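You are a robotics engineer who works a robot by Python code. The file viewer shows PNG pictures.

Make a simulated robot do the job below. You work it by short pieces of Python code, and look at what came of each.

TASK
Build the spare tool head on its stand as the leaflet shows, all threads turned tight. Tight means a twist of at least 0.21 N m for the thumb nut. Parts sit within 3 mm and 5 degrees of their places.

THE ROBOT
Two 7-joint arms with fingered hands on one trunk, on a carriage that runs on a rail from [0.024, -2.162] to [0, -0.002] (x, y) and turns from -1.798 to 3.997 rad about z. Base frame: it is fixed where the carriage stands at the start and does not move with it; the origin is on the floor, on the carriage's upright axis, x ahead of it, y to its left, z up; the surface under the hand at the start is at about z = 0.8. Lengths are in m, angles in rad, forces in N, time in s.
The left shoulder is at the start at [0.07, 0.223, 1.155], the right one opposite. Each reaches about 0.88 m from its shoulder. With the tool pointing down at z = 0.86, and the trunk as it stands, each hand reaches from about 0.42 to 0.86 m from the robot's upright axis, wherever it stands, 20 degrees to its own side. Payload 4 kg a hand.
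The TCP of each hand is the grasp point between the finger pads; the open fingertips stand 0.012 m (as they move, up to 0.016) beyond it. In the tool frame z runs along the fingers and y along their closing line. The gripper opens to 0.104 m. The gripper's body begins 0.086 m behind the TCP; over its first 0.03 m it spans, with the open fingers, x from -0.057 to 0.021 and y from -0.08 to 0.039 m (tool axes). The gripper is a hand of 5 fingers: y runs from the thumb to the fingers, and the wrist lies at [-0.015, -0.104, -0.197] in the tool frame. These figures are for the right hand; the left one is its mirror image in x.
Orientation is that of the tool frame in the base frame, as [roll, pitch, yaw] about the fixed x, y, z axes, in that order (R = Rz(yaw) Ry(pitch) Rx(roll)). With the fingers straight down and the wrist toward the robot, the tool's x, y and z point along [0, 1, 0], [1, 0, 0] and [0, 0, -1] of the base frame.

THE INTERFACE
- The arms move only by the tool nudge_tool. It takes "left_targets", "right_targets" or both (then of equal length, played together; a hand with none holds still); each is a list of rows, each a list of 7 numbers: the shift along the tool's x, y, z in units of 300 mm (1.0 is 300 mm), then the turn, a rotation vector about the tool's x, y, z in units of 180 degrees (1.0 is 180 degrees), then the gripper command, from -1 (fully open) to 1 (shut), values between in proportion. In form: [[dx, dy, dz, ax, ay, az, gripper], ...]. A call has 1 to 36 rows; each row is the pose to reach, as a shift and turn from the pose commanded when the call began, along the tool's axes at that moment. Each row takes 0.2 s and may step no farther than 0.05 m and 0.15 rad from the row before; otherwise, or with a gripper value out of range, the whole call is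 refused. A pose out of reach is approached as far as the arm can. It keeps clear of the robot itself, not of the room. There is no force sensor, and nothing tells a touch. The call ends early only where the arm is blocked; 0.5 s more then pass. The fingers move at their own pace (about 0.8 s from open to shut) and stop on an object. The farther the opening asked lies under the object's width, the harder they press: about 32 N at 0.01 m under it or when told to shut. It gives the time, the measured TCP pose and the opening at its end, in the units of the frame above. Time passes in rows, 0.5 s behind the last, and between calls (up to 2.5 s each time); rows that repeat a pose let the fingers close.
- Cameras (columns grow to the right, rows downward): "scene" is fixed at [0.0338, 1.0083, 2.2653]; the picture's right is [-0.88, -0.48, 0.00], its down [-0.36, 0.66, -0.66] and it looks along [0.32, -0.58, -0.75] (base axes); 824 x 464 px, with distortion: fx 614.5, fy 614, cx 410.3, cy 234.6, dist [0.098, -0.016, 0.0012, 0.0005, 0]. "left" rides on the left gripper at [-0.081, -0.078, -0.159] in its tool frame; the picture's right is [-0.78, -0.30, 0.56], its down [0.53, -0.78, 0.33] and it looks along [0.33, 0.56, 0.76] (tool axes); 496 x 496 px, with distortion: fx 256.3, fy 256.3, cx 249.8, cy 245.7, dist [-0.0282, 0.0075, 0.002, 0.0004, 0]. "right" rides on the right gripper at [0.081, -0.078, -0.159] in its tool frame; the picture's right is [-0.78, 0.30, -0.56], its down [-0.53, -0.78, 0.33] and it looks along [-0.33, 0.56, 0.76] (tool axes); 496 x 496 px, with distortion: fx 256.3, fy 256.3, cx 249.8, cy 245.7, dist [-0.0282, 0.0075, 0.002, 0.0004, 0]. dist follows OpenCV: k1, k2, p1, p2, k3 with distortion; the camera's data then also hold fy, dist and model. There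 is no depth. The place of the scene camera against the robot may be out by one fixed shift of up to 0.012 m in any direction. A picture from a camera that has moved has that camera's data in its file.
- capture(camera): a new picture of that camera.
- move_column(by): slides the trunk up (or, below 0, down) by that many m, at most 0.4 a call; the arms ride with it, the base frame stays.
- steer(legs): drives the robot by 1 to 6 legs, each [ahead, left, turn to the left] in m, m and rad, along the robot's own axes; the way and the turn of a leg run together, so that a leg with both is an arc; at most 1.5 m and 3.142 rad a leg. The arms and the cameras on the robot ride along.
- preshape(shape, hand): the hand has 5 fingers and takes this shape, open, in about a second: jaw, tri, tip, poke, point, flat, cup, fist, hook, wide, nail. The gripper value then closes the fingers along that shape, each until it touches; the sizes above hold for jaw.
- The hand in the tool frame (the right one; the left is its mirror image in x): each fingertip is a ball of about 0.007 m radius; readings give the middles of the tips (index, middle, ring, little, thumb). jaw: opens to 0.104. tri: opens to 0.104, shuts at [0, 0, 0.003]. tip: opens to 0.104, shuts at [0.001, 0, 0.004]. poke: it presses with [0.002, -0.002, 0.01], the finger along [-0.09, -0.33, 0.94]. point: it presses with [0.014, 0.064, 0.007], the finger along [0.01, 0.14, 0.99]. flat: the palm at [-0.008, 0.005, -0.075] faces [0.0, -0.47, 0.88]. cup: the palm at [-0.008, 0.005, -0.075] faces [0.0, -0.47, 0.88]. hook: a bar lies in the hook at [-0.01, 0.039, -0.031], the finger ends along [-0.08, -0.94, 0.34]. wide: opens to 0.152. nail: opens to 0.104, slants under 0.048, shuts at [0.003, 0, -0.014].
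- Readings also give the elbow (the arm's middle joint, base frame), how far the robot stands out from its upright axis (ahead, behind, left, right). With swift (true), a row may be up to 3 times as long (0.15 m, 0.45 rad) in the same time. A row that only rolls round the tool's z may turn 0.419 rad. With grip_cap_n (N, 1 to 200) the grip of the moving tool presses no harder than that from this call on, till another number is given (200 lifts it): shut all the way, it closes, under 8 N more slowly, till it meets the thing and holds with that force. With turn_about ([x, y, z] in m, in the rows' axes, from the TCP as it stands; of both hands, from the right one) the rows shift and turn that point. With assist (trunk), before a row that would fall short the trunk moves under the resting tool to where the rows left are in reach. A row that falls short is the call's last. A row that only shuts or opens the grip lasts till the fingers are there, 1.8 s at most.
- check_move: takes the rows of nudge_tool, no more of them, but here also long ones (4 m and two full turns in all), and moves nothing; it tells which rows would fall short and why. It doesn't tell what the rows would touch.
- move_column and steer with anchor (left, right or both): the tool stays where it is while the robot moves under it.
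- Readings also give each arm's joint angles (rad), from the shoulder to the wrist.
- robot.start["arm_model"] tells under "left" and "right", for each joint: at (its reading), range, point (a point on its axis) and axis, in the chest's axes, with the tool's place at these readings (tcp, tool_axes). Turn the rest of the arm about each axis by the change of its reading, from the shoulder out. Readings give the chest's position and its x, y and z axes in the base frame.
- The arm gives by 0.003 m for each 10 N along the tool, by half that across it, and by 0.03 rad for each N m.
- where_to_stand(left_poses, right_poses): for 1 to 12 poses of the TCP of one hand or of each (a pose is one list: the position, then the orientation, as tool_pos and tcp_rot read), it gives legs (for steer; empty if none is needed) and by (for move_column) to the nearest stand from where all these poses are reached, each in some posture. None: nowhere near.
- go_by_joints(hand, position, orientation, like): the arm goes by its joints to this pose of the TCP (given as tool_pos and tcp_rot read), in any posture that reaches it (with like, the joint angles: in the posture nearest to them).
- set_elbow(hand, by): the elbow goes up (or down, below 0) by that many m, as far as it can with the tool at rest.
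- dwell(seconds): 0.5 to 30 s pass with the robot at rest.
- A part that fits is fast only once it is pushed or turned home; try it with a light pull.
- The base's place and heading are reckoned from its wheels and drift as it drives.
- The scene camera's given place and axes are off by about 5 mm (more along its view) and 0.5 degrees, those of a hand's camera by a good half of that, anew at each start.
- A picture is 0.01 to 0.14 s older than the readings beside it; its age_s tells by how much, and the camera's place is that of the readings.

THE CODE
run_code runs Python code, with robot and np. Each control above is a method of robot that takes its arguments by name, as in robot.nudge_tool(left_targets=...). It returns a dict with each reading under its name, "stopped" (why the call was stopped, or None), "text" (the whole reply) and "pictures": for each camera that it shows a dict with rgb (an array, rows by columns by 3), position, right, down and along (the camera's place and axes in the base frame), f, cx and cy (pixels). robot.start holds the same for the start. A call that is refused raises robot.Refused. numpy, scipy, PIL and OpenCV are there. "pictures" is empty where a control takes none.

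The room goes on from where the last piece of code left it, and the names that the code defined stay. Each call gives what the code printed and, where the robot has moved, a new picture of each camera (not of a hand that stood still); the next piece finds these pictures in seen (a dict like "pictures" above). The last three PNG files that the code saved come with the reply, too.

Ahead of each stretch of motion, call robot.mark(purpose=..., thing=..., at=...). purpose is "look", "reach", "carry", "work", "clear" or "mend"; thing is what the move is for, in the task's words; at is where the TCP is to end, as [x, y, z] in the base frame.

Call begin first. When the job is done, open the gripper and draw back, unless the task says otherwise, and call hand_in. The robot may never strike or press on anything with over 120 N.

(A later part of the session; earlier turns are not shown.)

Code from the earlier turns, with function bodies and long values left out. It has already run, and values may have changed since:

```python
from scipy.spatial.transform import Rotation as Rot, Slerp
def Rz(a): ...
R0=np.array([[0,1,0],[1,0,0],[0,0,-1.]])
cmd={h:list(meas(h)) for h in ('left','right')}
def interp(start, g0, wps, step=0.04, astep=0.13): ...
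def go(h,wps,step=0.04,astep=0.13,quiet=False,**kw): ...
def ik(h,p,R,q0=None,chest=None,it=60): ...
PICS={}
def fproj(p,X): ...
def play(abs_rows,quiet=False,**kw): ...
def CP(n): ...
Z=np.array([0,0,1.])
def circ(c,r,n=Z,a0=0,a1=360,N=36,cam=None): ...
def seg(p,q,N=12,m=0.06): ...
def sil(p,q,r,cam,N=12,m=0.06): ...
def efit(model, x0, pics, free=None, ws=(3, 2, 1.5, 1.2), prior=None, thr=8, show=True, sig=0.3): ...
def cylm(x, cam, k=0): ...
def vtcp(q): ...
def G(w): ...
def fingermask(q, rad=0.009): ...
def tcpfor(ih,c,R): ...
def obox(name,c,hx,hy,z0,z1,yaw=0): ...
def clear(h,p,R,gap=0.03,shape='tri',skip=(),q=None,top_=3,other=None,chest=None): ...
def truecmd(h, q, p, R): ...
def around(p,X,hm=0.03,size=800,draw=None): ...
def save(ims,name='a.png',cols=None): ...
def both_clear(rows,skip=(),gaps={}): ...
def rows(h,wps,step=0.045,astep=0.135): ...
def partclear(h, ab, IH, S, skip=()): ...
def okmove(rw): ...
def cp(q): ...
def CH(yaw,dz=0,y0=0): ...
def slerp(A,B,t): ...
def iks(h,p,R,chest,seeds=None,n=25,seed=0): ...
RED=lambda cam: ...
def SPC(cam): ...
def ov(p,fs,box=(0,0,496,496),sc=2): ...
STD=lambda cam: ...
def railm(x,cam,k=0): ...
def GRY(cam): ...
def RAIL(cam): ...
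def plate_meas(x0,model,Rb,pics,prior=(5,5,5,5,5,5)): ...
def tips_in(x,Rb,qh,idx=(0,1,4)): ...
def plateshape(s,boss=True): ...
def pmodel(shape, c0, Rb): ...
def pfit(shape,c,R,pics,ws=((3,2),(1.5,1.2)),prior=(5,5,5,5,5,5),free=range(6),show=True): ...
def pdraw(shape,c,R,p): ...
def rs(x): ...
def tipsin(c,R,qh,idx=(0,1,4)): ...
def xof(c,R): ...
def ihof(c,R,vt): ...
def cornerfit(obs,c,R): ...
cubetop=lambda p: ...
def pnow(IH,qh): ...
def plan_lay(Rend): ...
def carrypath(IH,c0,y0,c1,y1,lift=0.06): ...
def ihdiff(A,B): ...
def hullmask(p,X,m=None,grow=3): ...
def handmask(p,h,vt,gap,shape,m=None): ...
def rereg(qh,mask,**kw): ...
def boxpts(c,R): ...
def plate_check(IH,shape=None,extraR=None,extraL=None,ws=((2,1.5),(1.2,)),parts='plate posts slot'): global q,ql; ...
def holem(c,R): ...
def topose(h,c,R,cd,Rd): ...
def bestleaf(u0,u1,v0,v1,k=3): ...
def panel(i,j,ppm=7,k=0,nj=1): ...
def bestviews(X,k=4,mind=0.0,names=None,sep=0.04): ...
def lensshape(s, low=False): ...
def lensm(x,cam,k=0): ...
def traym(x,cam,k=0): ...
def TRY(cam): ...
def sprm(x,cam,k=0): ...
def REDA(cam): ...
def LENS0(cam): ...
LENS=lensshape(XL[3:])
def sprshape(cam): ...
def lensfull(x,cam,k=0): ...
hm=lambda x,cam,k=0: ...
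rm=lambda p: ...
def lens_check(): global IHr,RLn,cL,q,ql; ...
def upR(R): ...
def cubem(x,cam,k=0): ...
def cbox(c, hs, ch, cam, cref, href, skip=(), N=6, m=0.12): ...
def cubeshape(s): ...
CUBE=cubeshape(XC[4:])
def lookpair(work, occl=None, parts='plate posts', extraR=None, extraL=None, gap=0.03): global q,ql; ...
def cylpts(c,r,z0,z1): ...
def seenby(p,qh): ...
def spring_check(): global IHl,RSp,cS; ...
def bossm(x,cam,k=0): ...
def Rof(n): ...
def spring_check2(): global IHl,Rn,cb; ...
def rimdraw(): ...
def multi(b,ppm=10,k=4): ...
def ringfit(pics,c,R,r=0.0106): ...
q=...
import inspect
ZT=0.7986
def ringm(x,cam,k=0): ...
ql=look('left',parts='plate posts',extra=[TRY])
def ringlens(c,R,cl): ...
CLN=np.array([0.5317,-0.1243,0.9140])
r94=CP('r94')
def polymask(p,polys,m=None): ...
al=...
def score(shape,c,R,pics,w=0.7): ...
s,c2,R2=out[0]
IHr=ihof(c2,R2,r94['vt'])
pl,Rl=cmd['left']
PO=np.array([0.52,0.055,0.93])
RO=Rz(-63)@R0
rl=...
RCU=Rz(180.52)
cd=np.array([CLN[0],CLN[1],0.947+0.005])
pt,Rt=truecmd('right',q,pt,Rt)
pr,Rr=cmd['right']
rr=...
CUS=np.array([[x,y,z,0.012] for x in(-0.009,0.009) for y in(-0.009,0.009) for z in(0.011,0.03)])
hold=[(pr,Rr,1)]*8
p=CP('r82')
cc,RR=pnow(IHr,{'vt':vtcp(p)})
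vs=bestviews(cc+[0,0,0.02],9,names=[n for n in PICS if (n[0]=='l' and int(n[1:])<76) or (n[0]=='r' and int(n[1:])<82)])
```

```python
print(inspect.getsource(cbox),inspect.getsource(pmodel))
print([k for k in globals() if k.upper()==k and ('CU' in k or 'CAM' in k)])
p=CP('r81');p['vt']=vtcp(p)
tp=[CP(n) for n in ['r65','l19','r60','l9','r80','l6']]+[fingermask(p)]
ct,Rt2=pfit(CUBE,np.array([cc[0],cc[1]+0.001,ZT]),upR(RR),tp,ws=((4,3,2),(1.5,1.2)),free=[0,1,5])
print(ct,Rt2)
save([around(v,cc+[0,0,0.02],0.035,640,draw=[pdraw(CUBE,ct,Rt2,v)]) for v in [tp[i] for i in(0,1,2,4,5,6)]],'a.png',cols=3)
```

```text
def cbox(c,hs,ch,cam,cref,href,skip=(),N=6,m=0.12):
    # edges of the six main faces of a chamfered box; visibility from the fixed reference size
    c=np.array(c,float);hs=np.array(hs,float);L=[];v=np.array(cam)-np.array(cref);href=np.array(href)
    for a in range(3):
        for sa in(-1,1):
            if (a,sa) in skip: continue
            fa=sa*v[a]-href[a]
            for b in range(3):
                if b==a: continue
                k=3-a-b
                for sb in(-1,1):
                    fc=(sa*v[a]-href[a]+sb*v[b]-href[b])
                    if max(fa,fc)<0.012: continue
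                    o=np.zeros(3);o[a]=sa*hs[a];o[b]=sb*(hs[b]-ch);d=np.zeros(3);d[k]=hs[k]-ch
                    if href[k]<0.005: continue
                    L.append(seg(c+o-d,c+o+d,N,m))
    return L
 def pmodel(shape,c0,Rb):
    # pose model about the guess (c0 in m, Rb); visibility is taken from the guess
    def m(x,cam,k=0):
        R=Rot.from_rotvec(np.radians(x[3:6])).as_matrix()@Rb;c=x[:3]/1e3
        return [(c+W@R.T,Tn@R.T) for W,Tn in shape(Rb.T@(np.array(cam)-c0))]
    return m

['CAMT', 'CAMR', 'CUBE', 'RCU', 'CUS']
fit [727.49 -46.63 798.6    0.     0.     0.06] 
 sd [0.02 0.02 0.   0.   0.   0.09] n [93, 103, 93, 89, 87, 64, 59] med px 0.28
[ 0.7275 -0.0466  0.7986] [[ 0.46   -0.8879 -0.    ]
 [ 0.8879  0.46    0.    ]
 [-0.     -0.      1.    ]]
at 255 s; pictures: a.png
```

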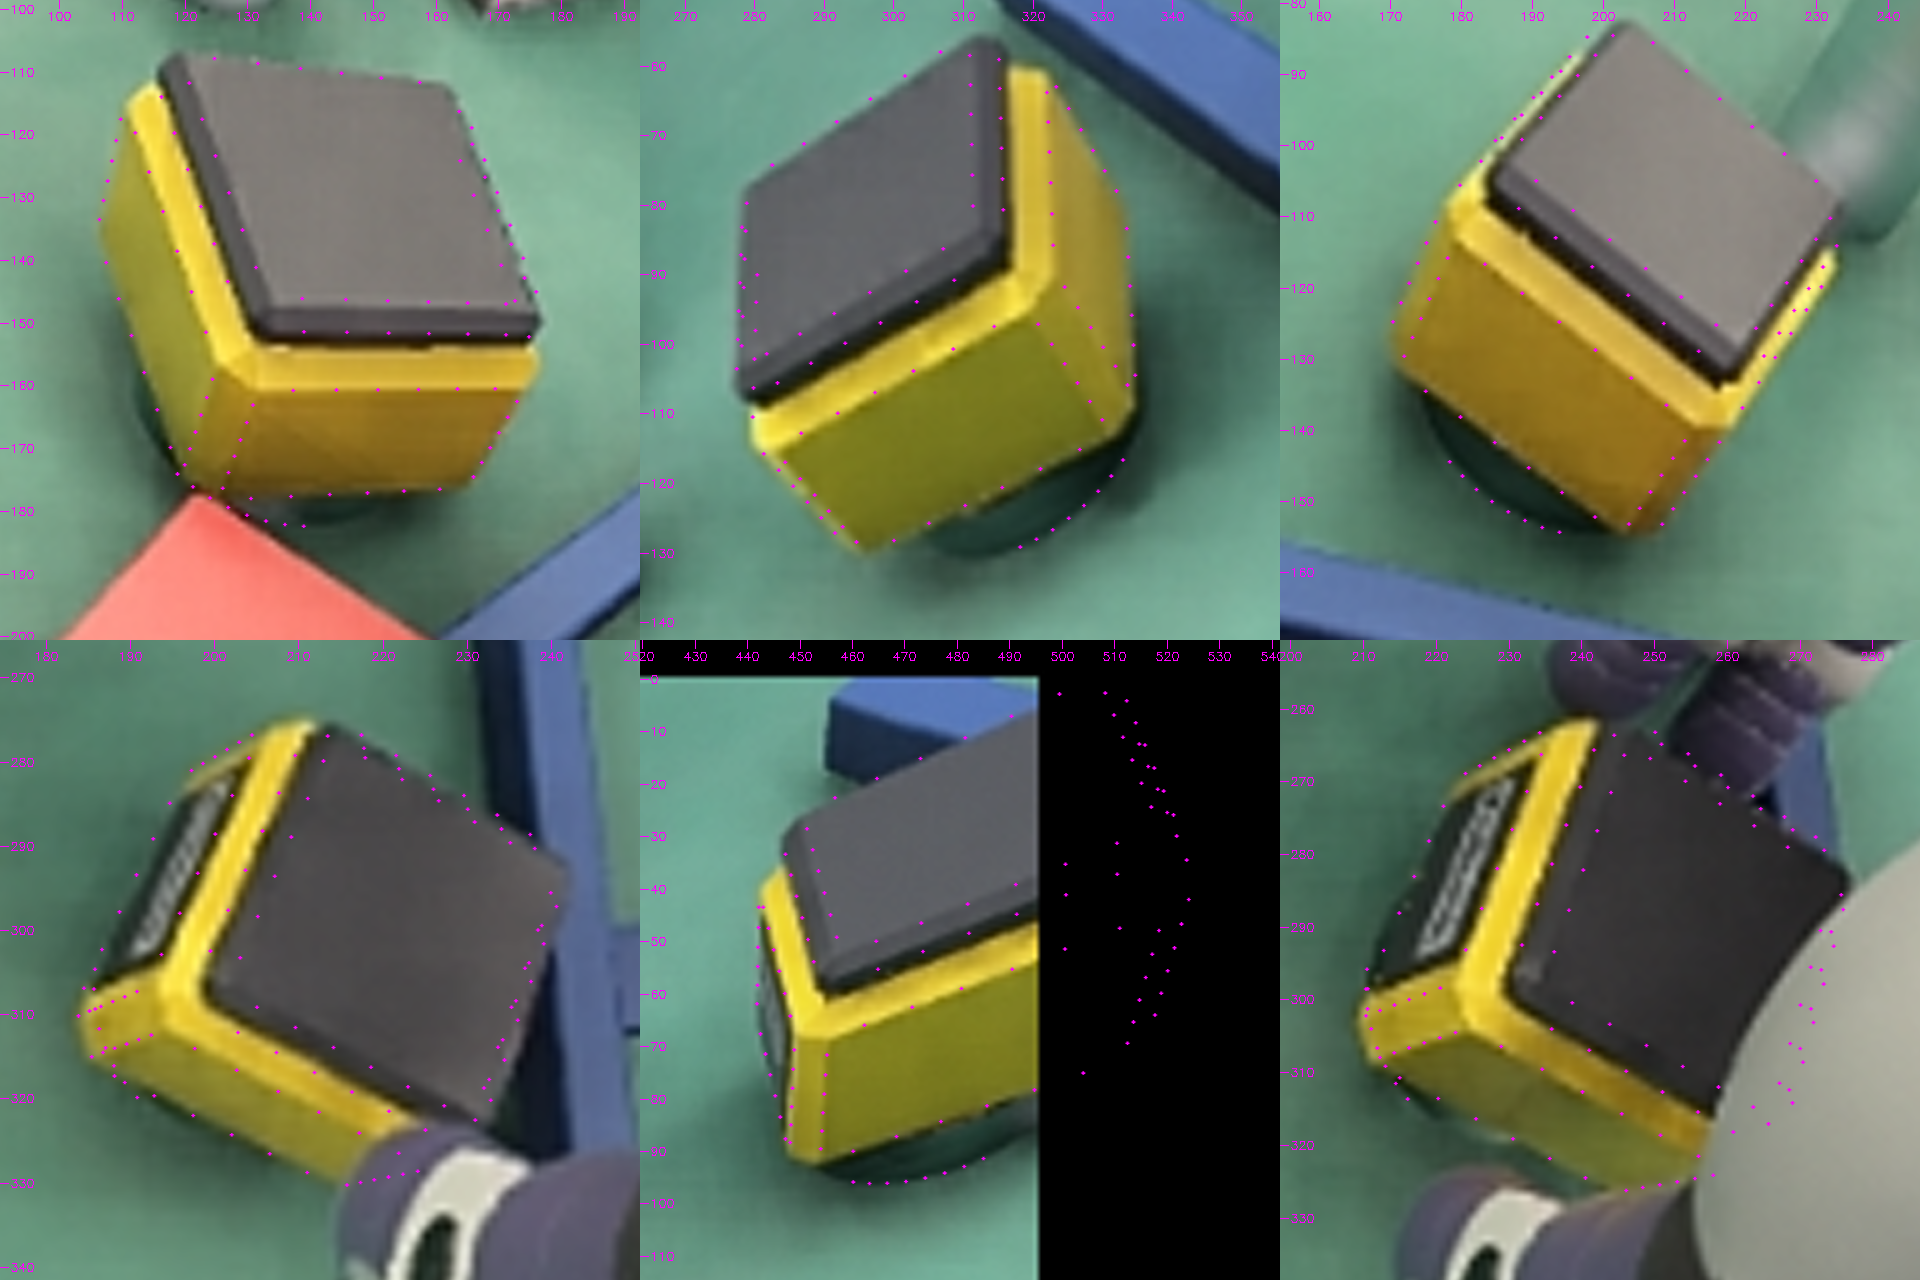

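```python
def mkcube2(t):
    xl,yl,z0,z1,zc,hc=np.array(t)/1e3
    def sh(cam):
        cam=np.array(cam);L=CUBE(cam)[:-1]
        if cam[0]>0.04:
            L+=[seg(np.array([xl,-yl,z1]),np.array([xl,yl,z1]),8,0.12),seg(np.array([xl,-yl,z0]),np.array([xl,-yl,z1]),6,0.12),seg(np.array([xl,yl,z0]),np.array([xl,yl,z1]),6,0.12),seg(np.array([hc,-0.014,zc]),np.array([hc,0.014,zc]),8,0.1)]
        for s_ in(-1,1):
            if cam[1]*s_>0.04: L+=[seg(np.array([-0.014,s_*hc,zc]),np.array([0.014,s_*hc,zc]),8,0.1)]
        if cam[2]<1.05*np.hypot(cam[0],cam[1]): L+=[circ(np.zeros(3),0.0168,Z,a0=-80,a1=80,N=20,cam=cam)]
        return L
    return sh
def cm(x,cam,k=0): return pmodel(mkcube2(x),ct,Rt2)(np.r_[ct*1e3,0,0,0],cam)
a90=al
def cm2(x,cam,k=0):
    cc_,RR_=(ct,Rt2) if k<2 else (c2,R2)
    return pmodel(mkcube2(x),cc_,RR_)(np.r_[cc_*1e3,0,0,0],cam)
tl=efit(cm2,[19.6,13,13,30.5,36,16.6],[tp[4],tp[6],al],ws=(2,1.5,1.2),prior=(0.5,2,2,2,1,0.5))
CUBE2=mkcube2(tl)
def cubemasks():
    a=polymask(q,[[(217,322),(222,313),(232,311),(243,316),(255,316),(256,300),(272,287),(300,280),(300,360),(217,360)]])
    d=fproj(ql,pnow(IHr,q)[0][None])[0]-UV0
    b=polymask(ql,[np.array([(180,40),(198,40),(211,58),(219,64),(223,74),(236,84),(246,96),(246,103),(236,109),(228,116),(180,130)])+d])
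    return a,b
UV0=fproj(ql,pnow(IHr,q)[0][None])[0]
LENSR=lambda cam:[circ(np.array([0,0,0.0154]),0.021,Z,a0=-100,a1=100,N=20,cam=cam),circ(np.zeros(3),0.021,Z,a0=-85,a1=85,N=24,cam=cam),circ(np.array([0,0,0.0154]),0.0168,Z,a0=-80,a1=80,N=20,cam=cam)]+sil(np.zeros(3),np.array([0,0,0.0154]),0.021,cam,5,0.15)
def cubecheck():
    a,b=cubemasks()
    c,R=pfit(CUBE2,*pnow(IHr,q),[a,b],ws=((2,1.5),(1.2,)),prior=(3,3,3,2,2,2))
    X=c+np.array([[x,y,z] for x in(-0.019,0.019) for y in(-0.018,0.018) for z in(0.009,0.041)])@R.T
    a2=cp(q);a2['mask']=hullmask(q,X,a['mask'].copy(),1)
    cl,_=pfit(LENSR,CLN,np.eye(3),[a2,b],ws=((2,1.5),(1.2,)),free=[0,1,2],prior=(3,3,0.7,3,3,3))
    print('mount - lens top',((c-cl-[0,0,0.033])*1e3).round(2),'rot',np.degrees(Rot.from_matrix(R@RCU.T).as_rotvec()).round(2));ihdiff(IHr,ihof(c,R,q['vt']))
    save([around(p,c+[0,0,0.005],0.045,900,draw=[pdraw(CUBE2,c,R,p),(pdraw(LENSR,cl,np.eye(3),p),(0,255,255))]) for p in (q,ql)],'a.png')
    return c,R,cl
c,R,cl=cubecheck()
```

```text
fit [19.87 13.17 13.   29.94 36.04 15.72] 
 sd [0.06 0.08 2.   0.13 0.16 0.1 ] n [117, 85, 106] med px 0.28
fit [ 533.35 -125.03  950.09    0.48    0.18    0.62] 
 sd [0.1  0.19 0.08 0.29 0.16 0.17] n [97, 96] med px 0.27
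fit [ 531.85 -124.57  913.92    0.      0.      0.  ] 
 sd [0.05 0.06 0.08 0.   0.   0.  ] n [68, 74] med px 0.23
mount - lens top [ 1.5  -0.46  3.17] rot [-2.64 -0.54  0.16]
in-hand change mm [-0.9 -0.   2. ] deg [ 2.6  -0.25 -0.06]
at 255 s; pictures: a.png
```

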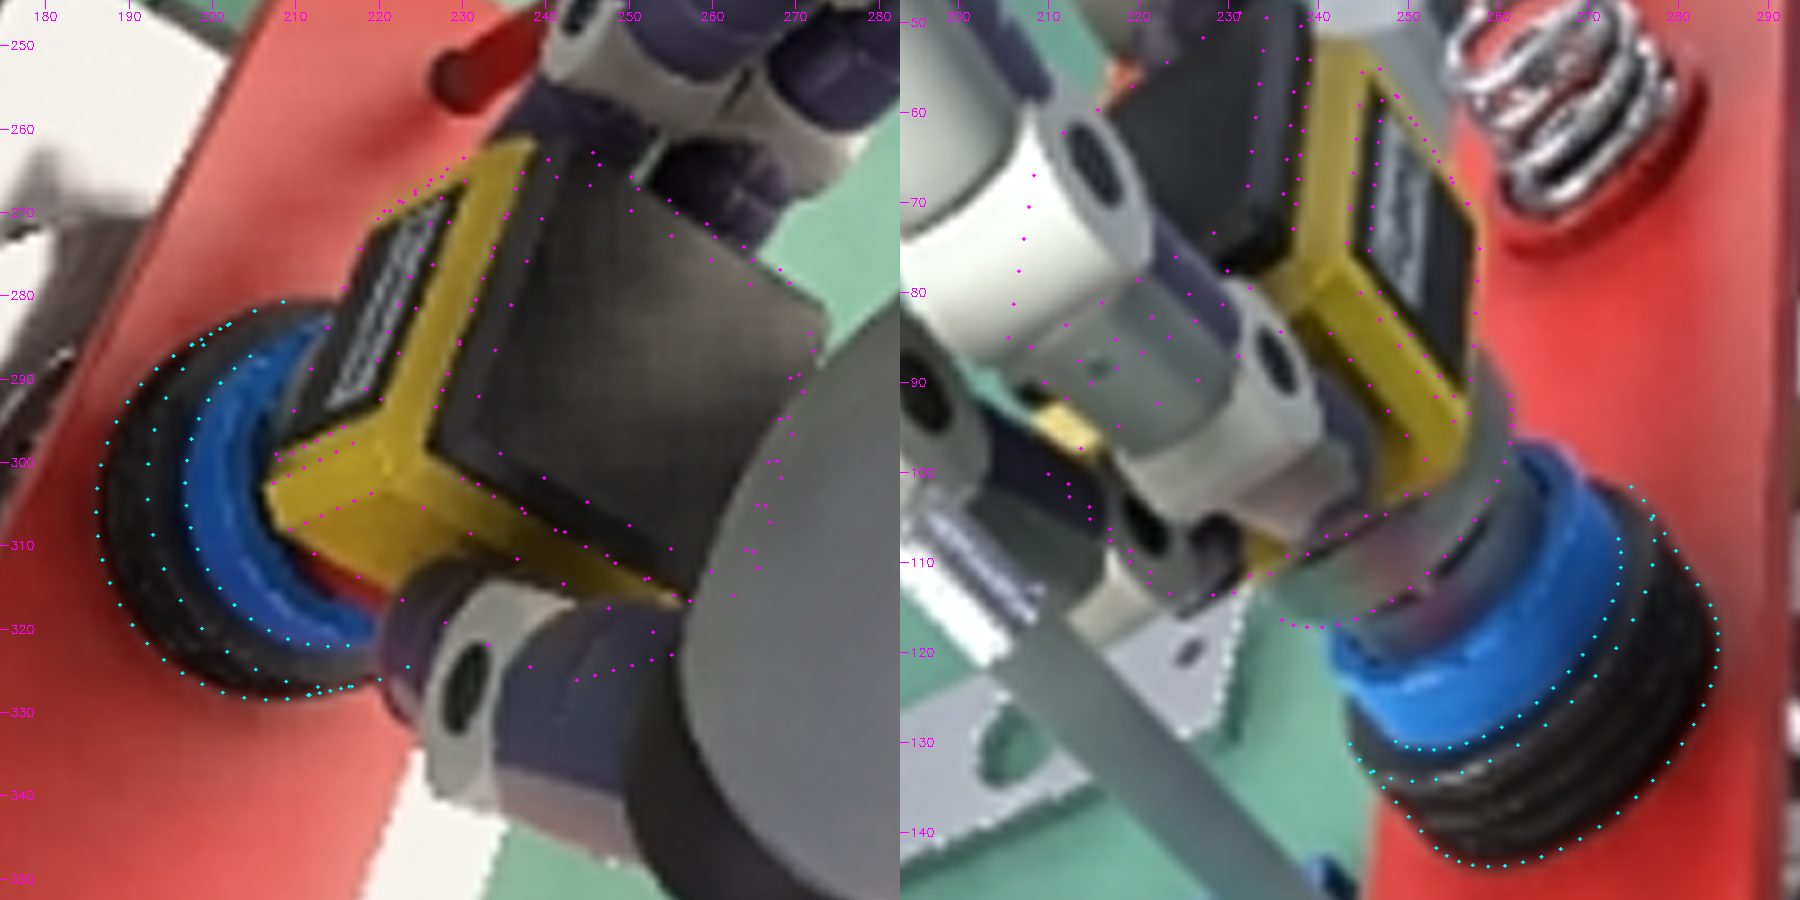

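```python
IHr=ihof(c,R,q['vt'])
Rd=slerp(R,RCU,0.55)
p,Rc=topose('right',c,R,[cl[0],cl[1],c[2]-0.0015],Rd)
r=go('right',[(p,Rc,1,0.003)])
lookpair('right',occl=[cylpts(c,0.027,0.93,1.0)])
c,R,cl=cubecheck()
```

```text
right pos [ 0.5307 -0.1255  0.9776] err mm [ 0.3 -2.2 -0.4] rot err deg [ 0.27 -0.06  0.04] gap 0.0307 t 255.9
r99 reg: leaf 12 edges 277 med px 0.24 d mm [ 4.5 -0.8  1.3] sd [0.1  0.13 0.17]
  vis tcp [ 531.8 -125.9  977.5] vis-cmd [ 1.4 -2.6 -0.5] [0.17 0.09 0.04]
l95 reg: leaf 0 edges 493 med px 0.23 d mm [-0.3  0.8  0.6] sd [0.13 0.15 0.22]
  vis tcp [519.8  56.6 929.6] vis-cmd [-0.2  1.6 -0.4] [-0.02 -0.07  0.04]
fit [ 531.58 -124.34  947.25    0.1     0.1    -0.02] 
 sd [0.09 0.15 0.08 0.25 0.17 0.15] n [100, 96] med px 0.23
fit [ 532.   -124.86  913.75    0.      0.      0.  ] 
 sd [0.05 0.06 0.08 0.   0.   0.  ] n [63, 74] med px 0.21
mount - lens top [-0.43  0.52  0.5 ] rot [-0.29  0.71  1.63]
in-hand change mm [0.6 0.5 0.3] deg [-0.52  0.76 -1.45]
at 256 s; pictures: scene, a.png
```

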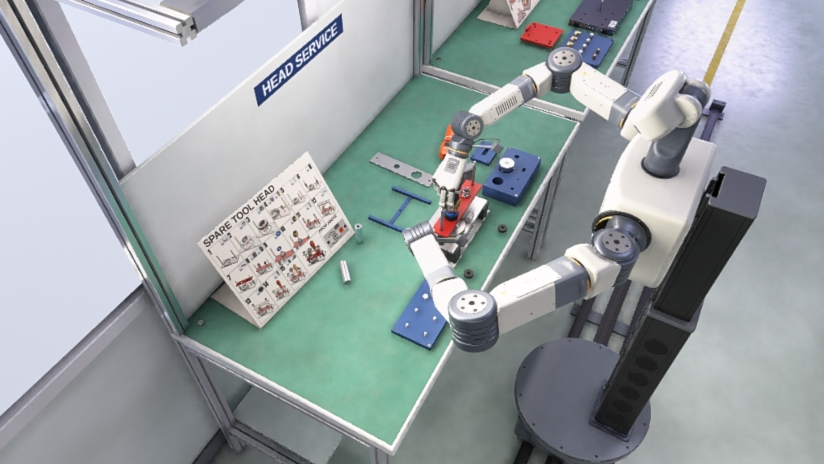

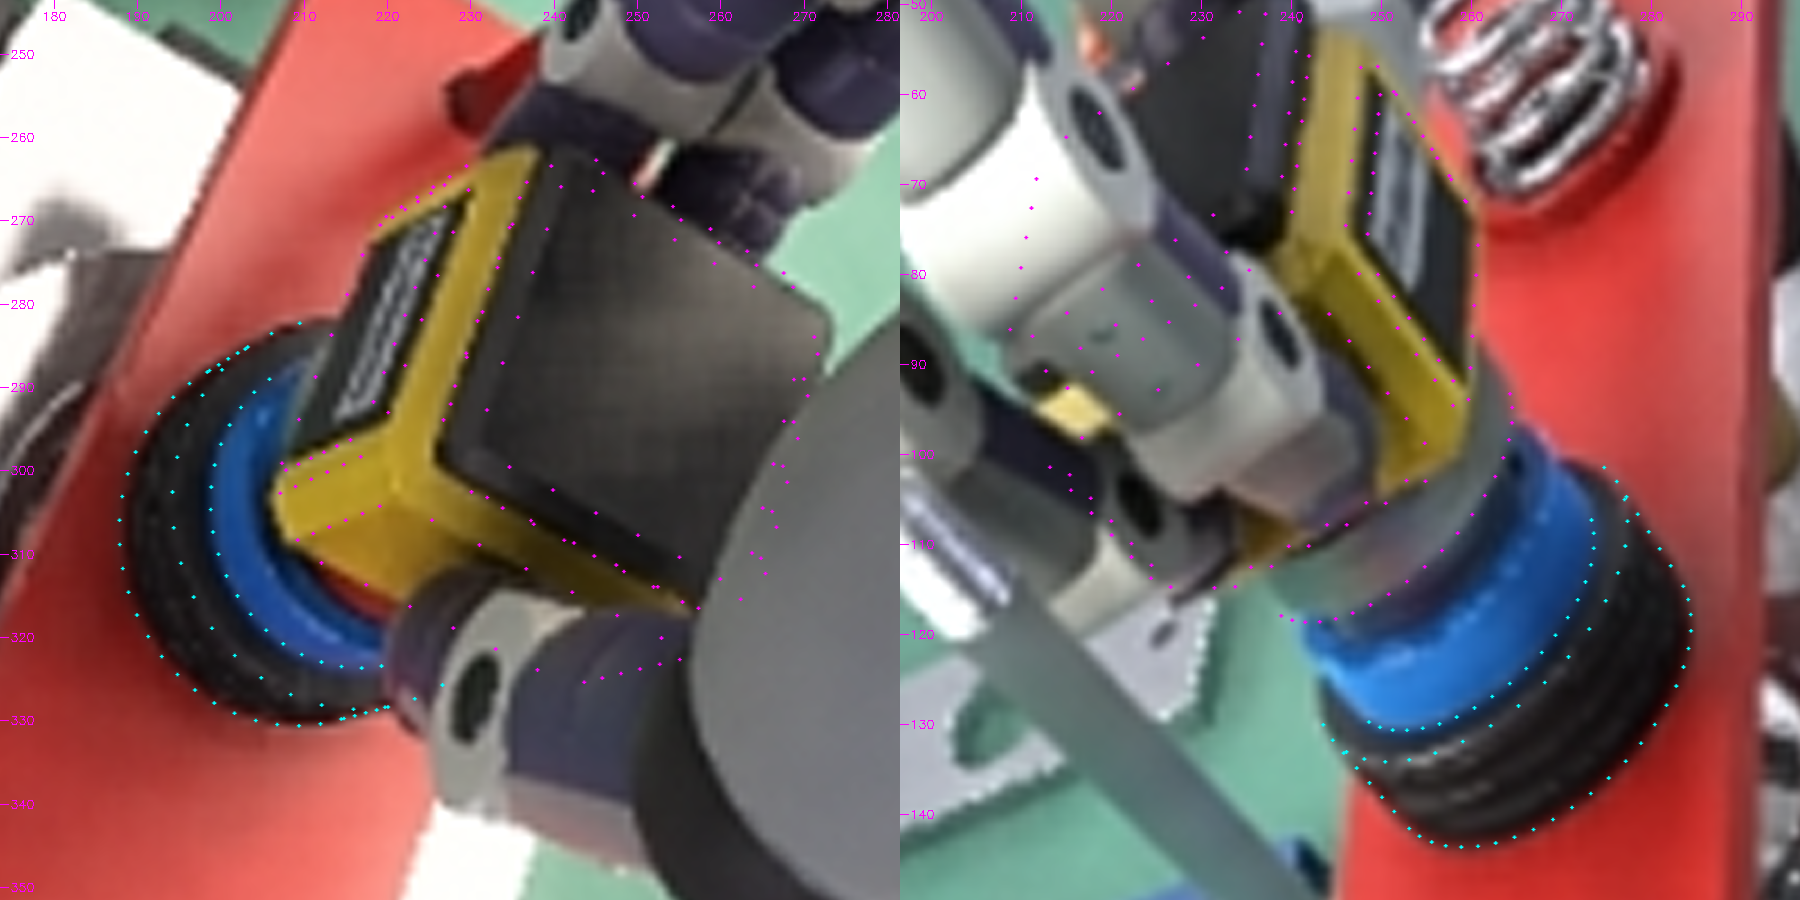

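```python
IHr=ihof(c,R,q['vt'])
p,Rc=cmd['right'];p=p+[0.0003,-0.0002,0];Rc=Rz(-0.8)@Rc
r=go('right',[(p,Rc,1),(p-[0,0,0.005],Rc,1,0.00125)])
lookpair('right',occl=[cylpts(c,0.027,0.93,1.0)])
c,R,cl=cubecheck()
```

```text
right pos [ 0.5305 -0.1252  0.9716] err mm [-0.2 -1.7 -1.4] rot err deg [ 0.16 -0.17  0.09] gap 0.0308 t 257.2
r100 reg: leaf 12 edges 275 med px 0.23 d mm [ 1.4 -0.6  1. ] sd [0.1  0.13 0.17]
  vis tcp [ 532.2 -125.6  972.8] vis-cmd [ 1.5 -2.  -0.2] [0.2 0.  0.1]
l96 reg: leaf 0 edges 482 med px 0.23 d mm [ 0.3  0.3 -0.3] sd [0.14 0.15 0.24]
  vis tcp [520.5  56.  928.7] vis-cmd [ 0.5  1.  -1.3] [-0.07 -0.06  0.03]
fit [ 532.45 -124.17  942.63   -0.14    0.09   -0.08] 
 sd [0.09 0.17 0.07 0.26 0.16 0.16] n [101, 97] med px 0.19
fit [ 531.82 -124.41  913.75    0.      0.      0.  ] 
 sd [0.06 0.06 0.08 0.   0.   0.  ] n [60, 74] med px 0.16
mount - lens top [ 0.63  0.25 -4.12] rot [-0.46  0.12 -0.3 ]
in-hand change mm [-0.4 -0.2 -0.1] deg [ 0.16 -0.54  1.18]
at 257 s; pictures: scene, right, a.png
```

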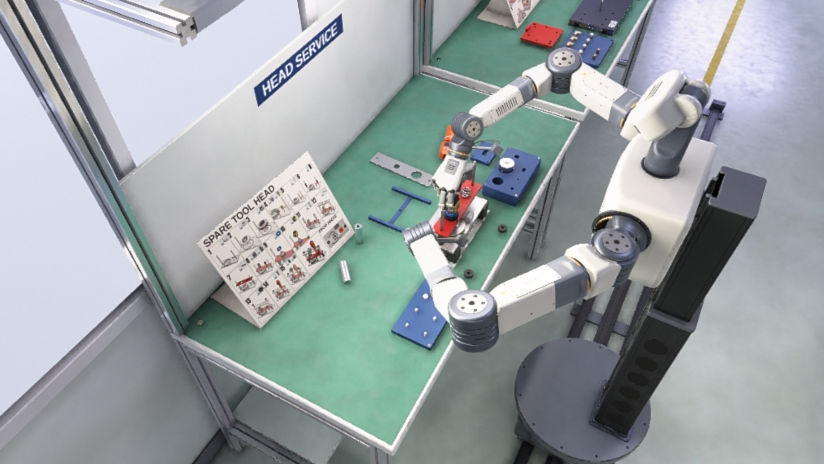

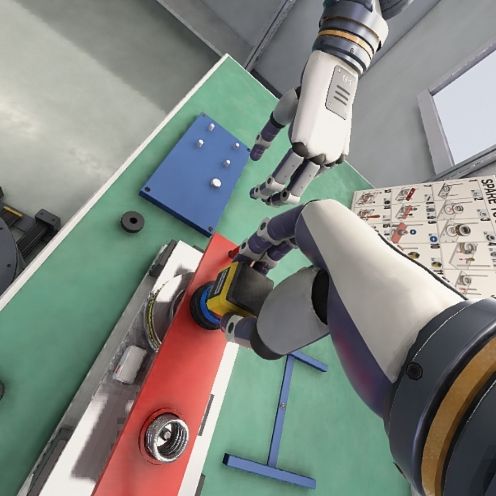

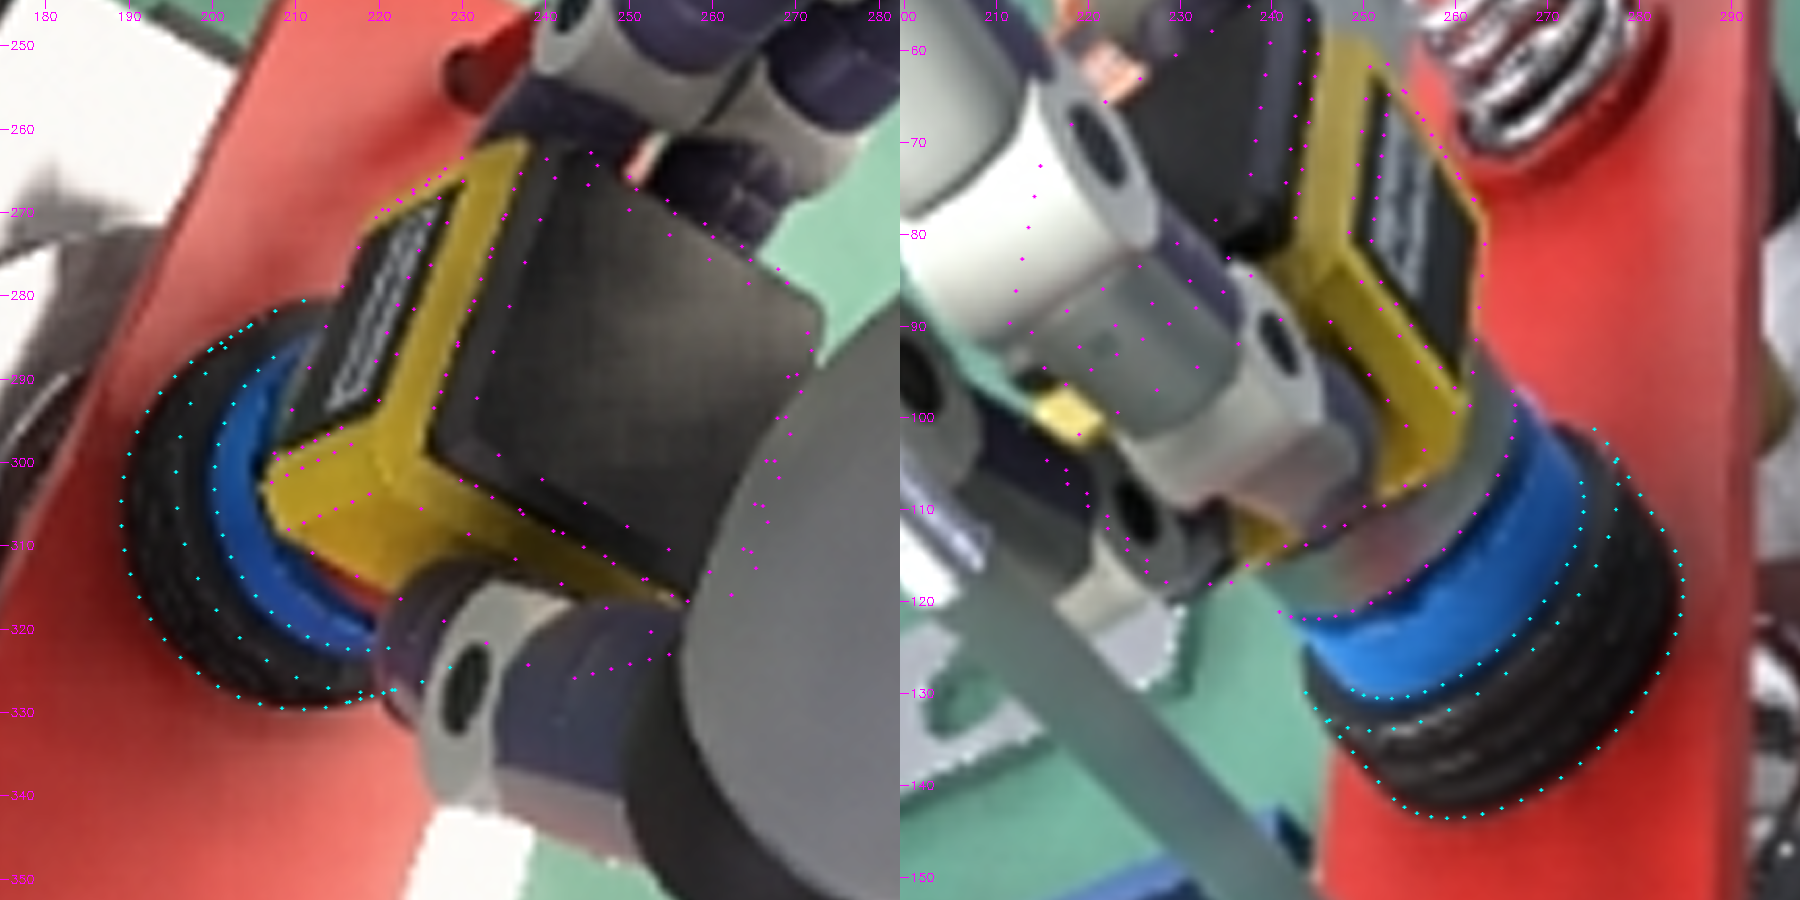

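```python
IHr=ihof(c,R,q['vt'])
p,Rc=cmd['right']
r=go('right',[(p+[-0.0004,-0.0001,-0.0052],Rc,1,0.0018)])
lookpair('right',occl=[cylpts(c,0.027,0.93,1.0)])
c,R,cl=cubecheck()
```

```text
right pos [ 0.5302 -0.125   0.9687] err mm [-0.1 -1.4  0.9] rot err deg [ 0.04 -0.23  0.03] gap 0.0309 t 258.1
r101 reg: leaf 12 edges 282 med px 0.21 d mm [ 2.2  0.  -0.1] sd [0.1  0.13 0.17]
  vis tcp [ 532.2 -125.4  969.7] vis-cmd [ 1.9 -1.7  1.9] [ 0.25 -0.03  0.11]
l97 reg: leaf 0 edges 486 med px 0.23 d mm [-0.   0.5  0.5] sd [0.14 0.14 0.22]
  vis tcp [519.9  56.4 929.6] vis-cmd [-0.1  1.4 -0.4] [ 0.   -0.09  0.01]
fit [ 532.53 -124.9   939.99   -0.09    0.33   -0.17] 
 sd [0.1  0.16 0.08 0.24 0.17 0.16] n [99, 97] med px 0.2
fit [ 531.86 -124.34  913.84    0.      0.      0.  ] 
 sd [0.06 0.06 0.08 0.   0.   0.  ] n [58, 74] med px 0.19
mount - lens top [ 0.67 -0.55 -6.85] rot [-1.33 -1.31 -1.98]
in-hand change mm [-0.1 -0.9 -0.5] deg [ 0.87 -1.43  1.69]
at 258 s; pictures: scene, right, a.png
```

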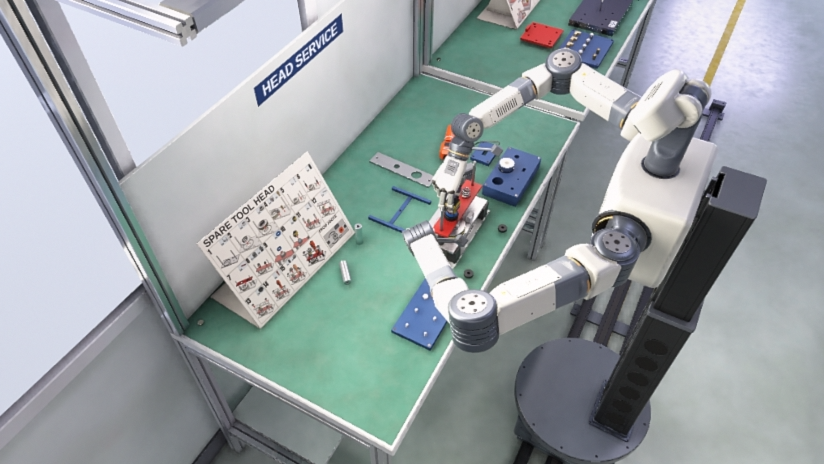

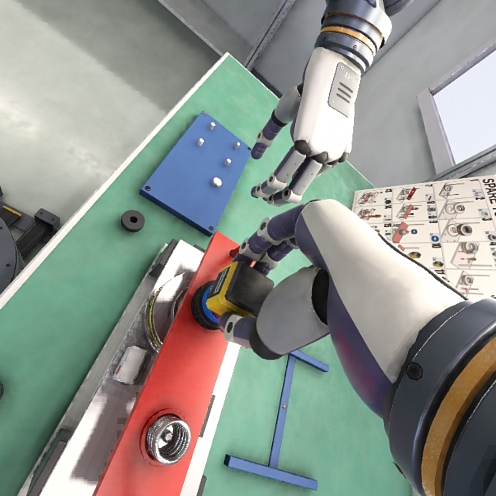

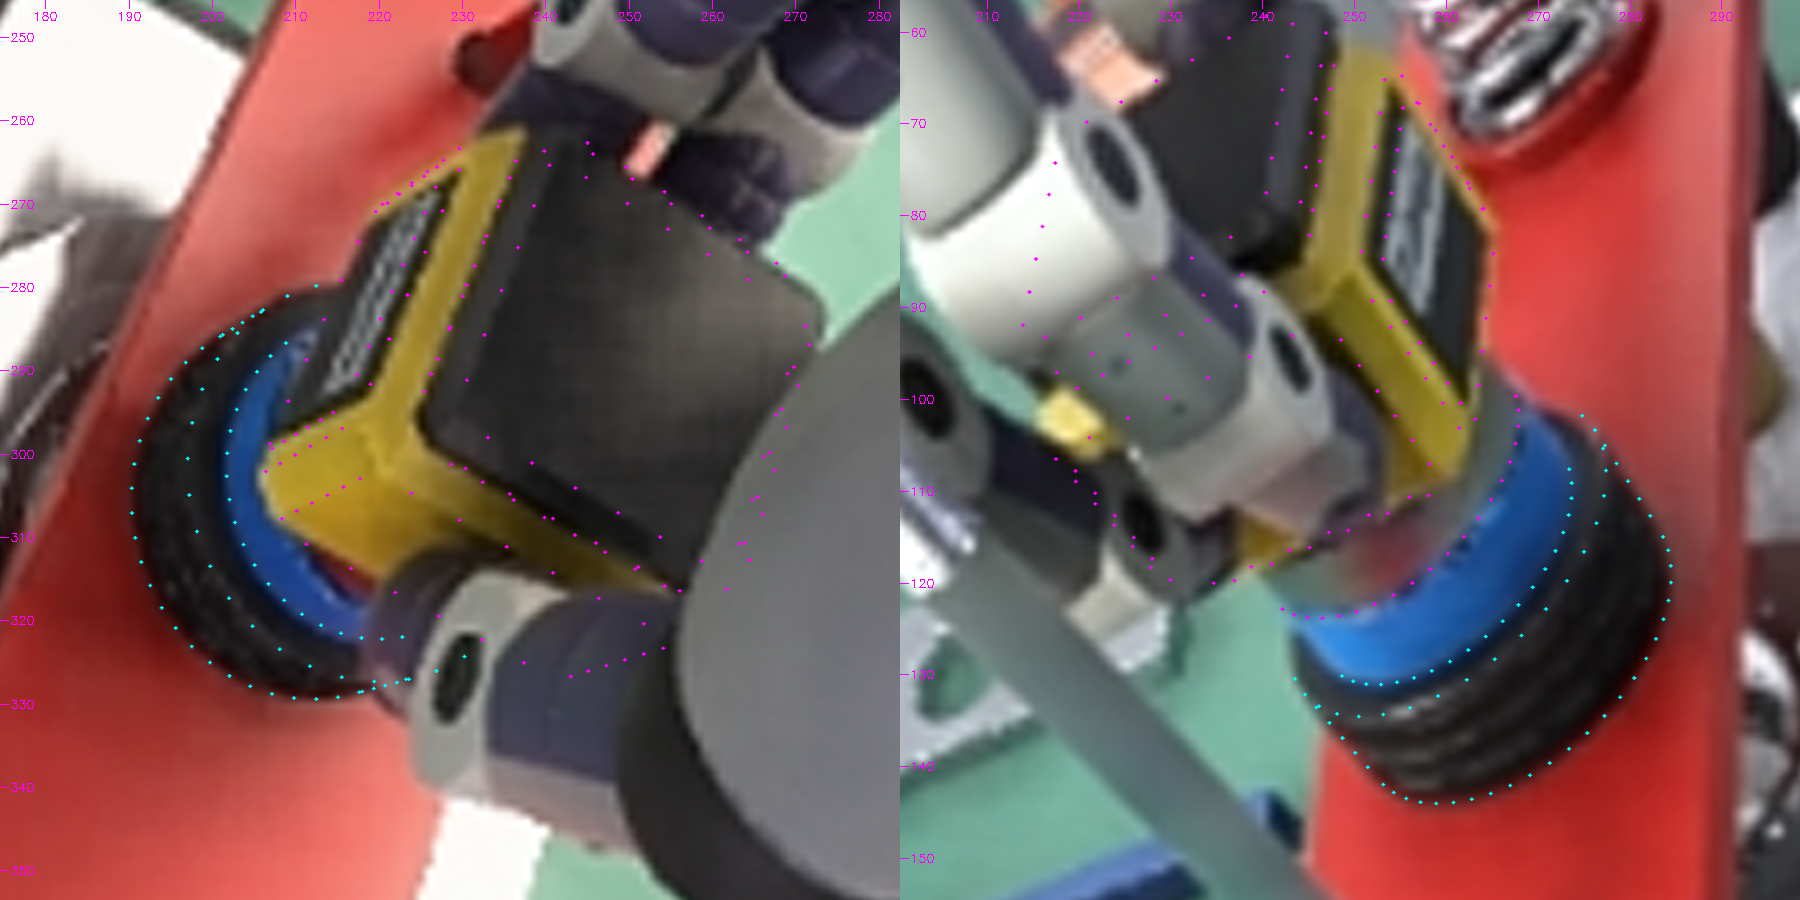

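```python
p,Rc=cmd['right']
robot.mark(purpose='work',thing='yellow camera cube',at=(p-[0,0,0.003]).tolist())
r=go('right',[(p+[0,0,-0.003],Rc,1,0.0015)])
lookpair('right',occl=[cylpts(c,0.027,0.93,1.0)])
c,R,cl=cubecheck()
```

```text
right pos [ 0.5304 -0.1252  0.9687] err mm [ 0.1 -1.6  3.9] rot err deg [ 0.27 -0.35  0.08] gap 0.0308 t 258.8
r102 reg: leaf 12 edges 274 med px 0.19 d mm [ 2.  -0.6  1.4] sd [0.1  0.14 0.17]
  vis tcp [ 532.4 -125.5  968.9] vis-cmd [ 2.1 -1.8  4.1] [ 0.33 -0.08  0.08]
l98 reg: leaf 0 edges 479 med px 0.22 d mm [ 1.4 -0.2 -1. ] sd [0.13 0.14 0.23]
  vis tcp [519.7  55.8 929.5] vis-cmd [-0.3  0.8 -0.5] [-0.01 -0.12  0.01]
fit [ 533.04 -124.47  939.53    0.09    0.02    0.02] 
 sd [0.1  0.17 0.08 0.26 0.17 0.16] n [102, 98] med px 0.22
fit [ 531.99 -124.37  913.69    0.      0.      0.  ] 
 sd [0.06 0.06 0.08 0.   0.   0.  ] n [56, 72] med px 0.19
mount - lens top [ 1.06 -0.1  -7.17] rot [-0.55 -1.61 -1.5 ]
in-hand change mm [-0.4 -0.4 -0.8] deg [ 0.19 -1.66  1.16]
at 259 s; pictures: scene, a.png
```

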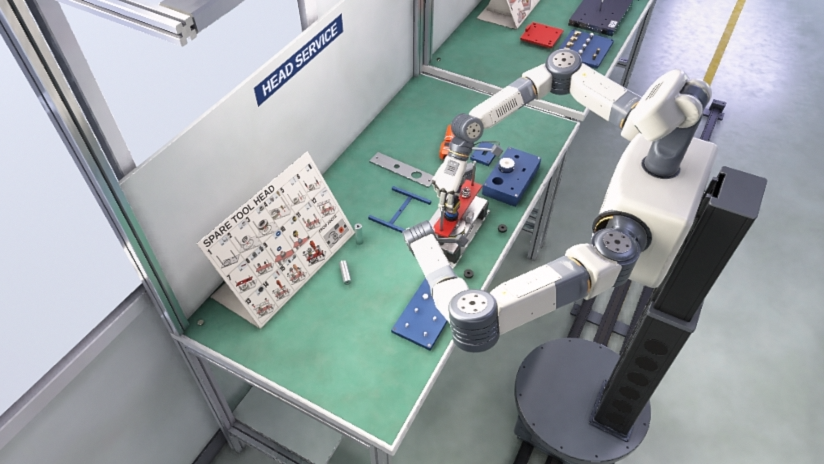

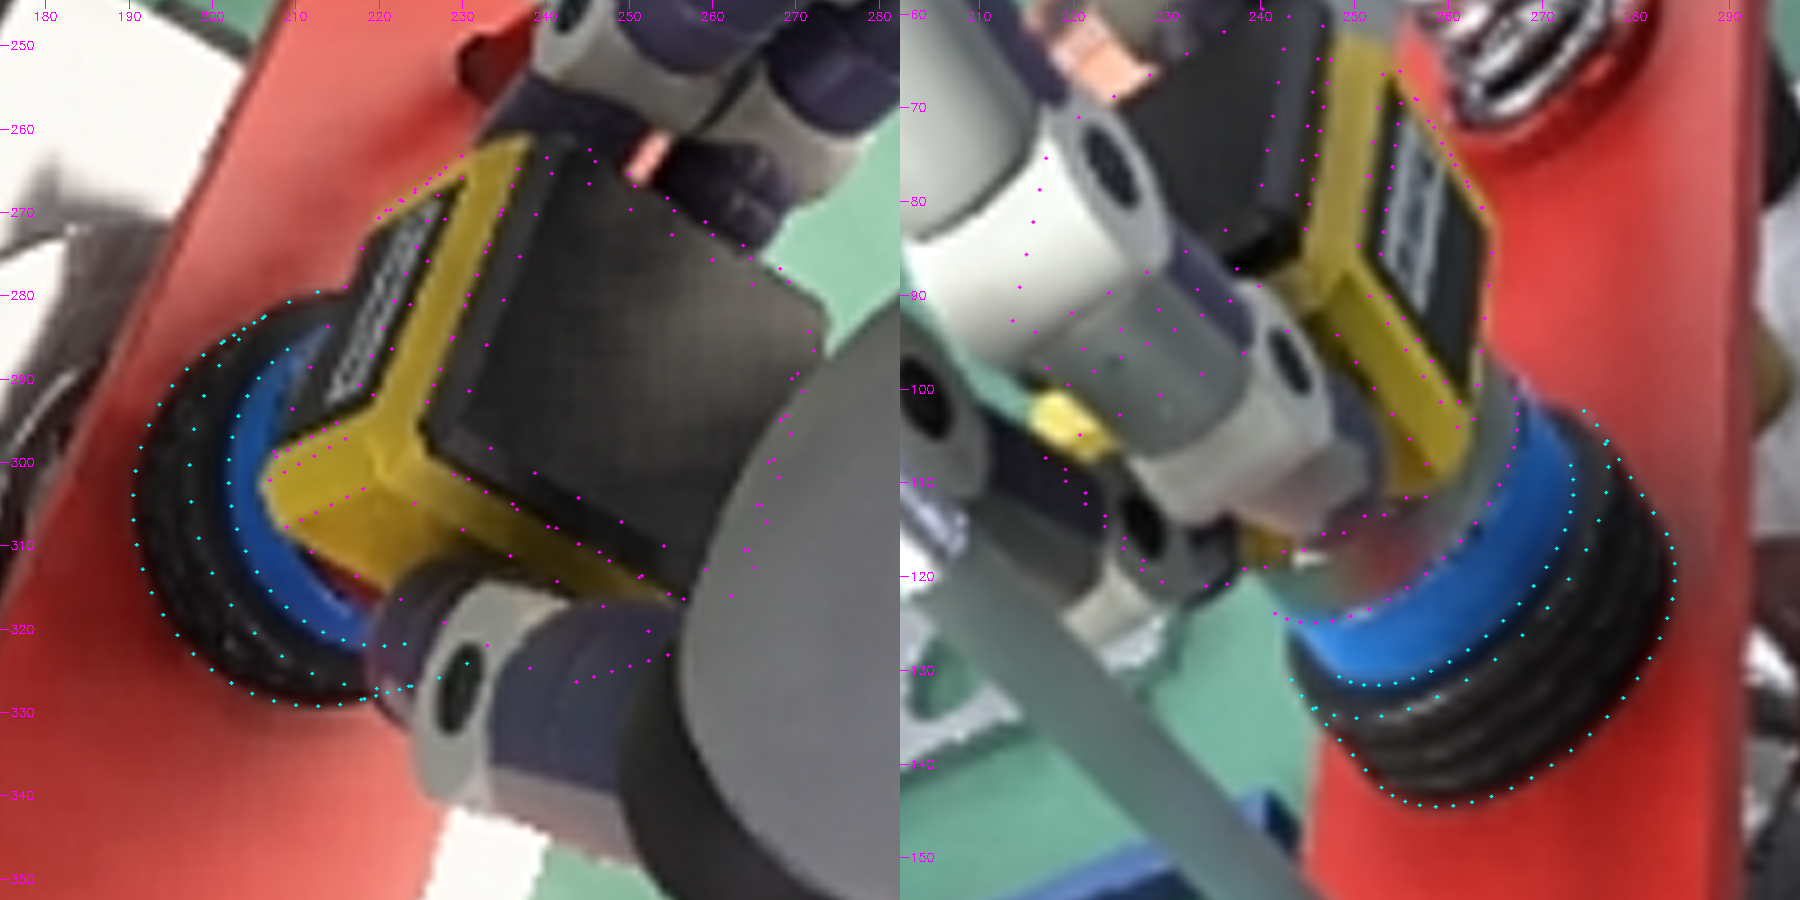

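```python
CCU=np.array([0.5323,-0.1244,0.9395]);obox('cube',CCU,0.020,0.0185,0.947,0.981)
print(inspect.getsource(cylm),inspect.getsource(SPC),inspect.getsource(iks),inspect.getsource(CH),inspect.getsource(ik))
XS1=np.array([0.7726,0.013,0.86]);XS2=np.array([0.745,0.117,0.81])
v1=bestviews(XS1,6);v2=bestviews(XS2,6)
save([around(CP(v),XS1-[0,0,0.02],0.055,480) for v in v1[:4]]+[around(CP(v),XS2,0.055,480) for v in v2[:4]],'a.png',cols=4)
```

```text
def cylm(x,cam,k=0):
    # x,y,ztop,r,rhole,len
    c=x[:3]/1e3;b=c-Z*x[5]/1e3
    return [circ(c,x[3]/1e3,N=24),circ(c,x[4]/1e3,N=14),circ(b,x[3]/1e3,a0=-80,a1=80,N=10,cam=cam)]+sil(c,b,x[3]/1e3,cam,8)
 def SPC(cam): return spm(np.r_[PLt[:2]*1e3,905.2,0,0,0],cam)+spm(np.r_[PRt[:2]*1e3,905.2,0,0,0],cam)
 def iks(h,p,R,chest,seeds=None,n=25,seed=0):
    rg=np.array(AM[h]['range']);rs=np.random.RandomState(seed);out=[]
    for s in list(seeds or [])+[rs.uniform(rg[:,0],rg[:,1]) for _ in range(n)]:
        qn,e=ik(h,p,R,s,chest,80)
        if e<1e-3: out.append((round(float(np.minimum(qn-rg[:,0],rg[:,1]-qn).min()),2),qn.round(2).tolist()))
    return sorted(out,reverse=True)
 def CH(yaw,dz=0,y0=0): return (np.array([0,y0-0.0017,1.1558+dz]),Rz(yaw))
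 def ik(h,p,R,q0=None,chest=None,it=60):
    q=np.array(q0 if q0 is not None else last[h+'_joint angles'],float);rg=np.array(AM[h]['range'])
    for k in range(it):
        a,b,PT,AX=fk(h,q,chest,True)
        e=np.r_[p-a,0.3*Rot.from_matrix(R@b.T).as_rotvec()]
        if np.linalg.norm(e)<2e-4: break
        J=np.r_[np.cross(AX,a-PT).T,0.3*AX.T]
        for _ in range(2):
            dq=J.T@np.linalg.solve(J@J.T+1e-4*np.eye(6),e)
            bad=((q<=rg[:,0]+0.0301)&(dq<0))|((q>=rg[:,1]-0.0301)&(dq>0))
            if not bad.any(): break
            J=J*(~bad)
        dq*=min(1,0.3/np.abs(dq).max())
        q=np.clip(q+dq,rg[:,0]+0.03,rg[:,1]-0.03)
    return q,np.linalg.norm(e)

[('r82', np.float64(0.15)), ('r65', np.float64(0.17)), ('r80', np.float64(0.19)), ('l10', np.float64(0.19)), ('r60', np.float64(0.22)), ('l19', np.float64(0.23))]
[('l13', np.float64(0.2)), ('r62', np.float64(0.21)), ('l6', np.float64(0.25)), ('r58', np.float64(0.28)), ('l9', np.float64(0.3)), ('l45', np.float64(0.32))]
at 259 s; pictures: a.png
```

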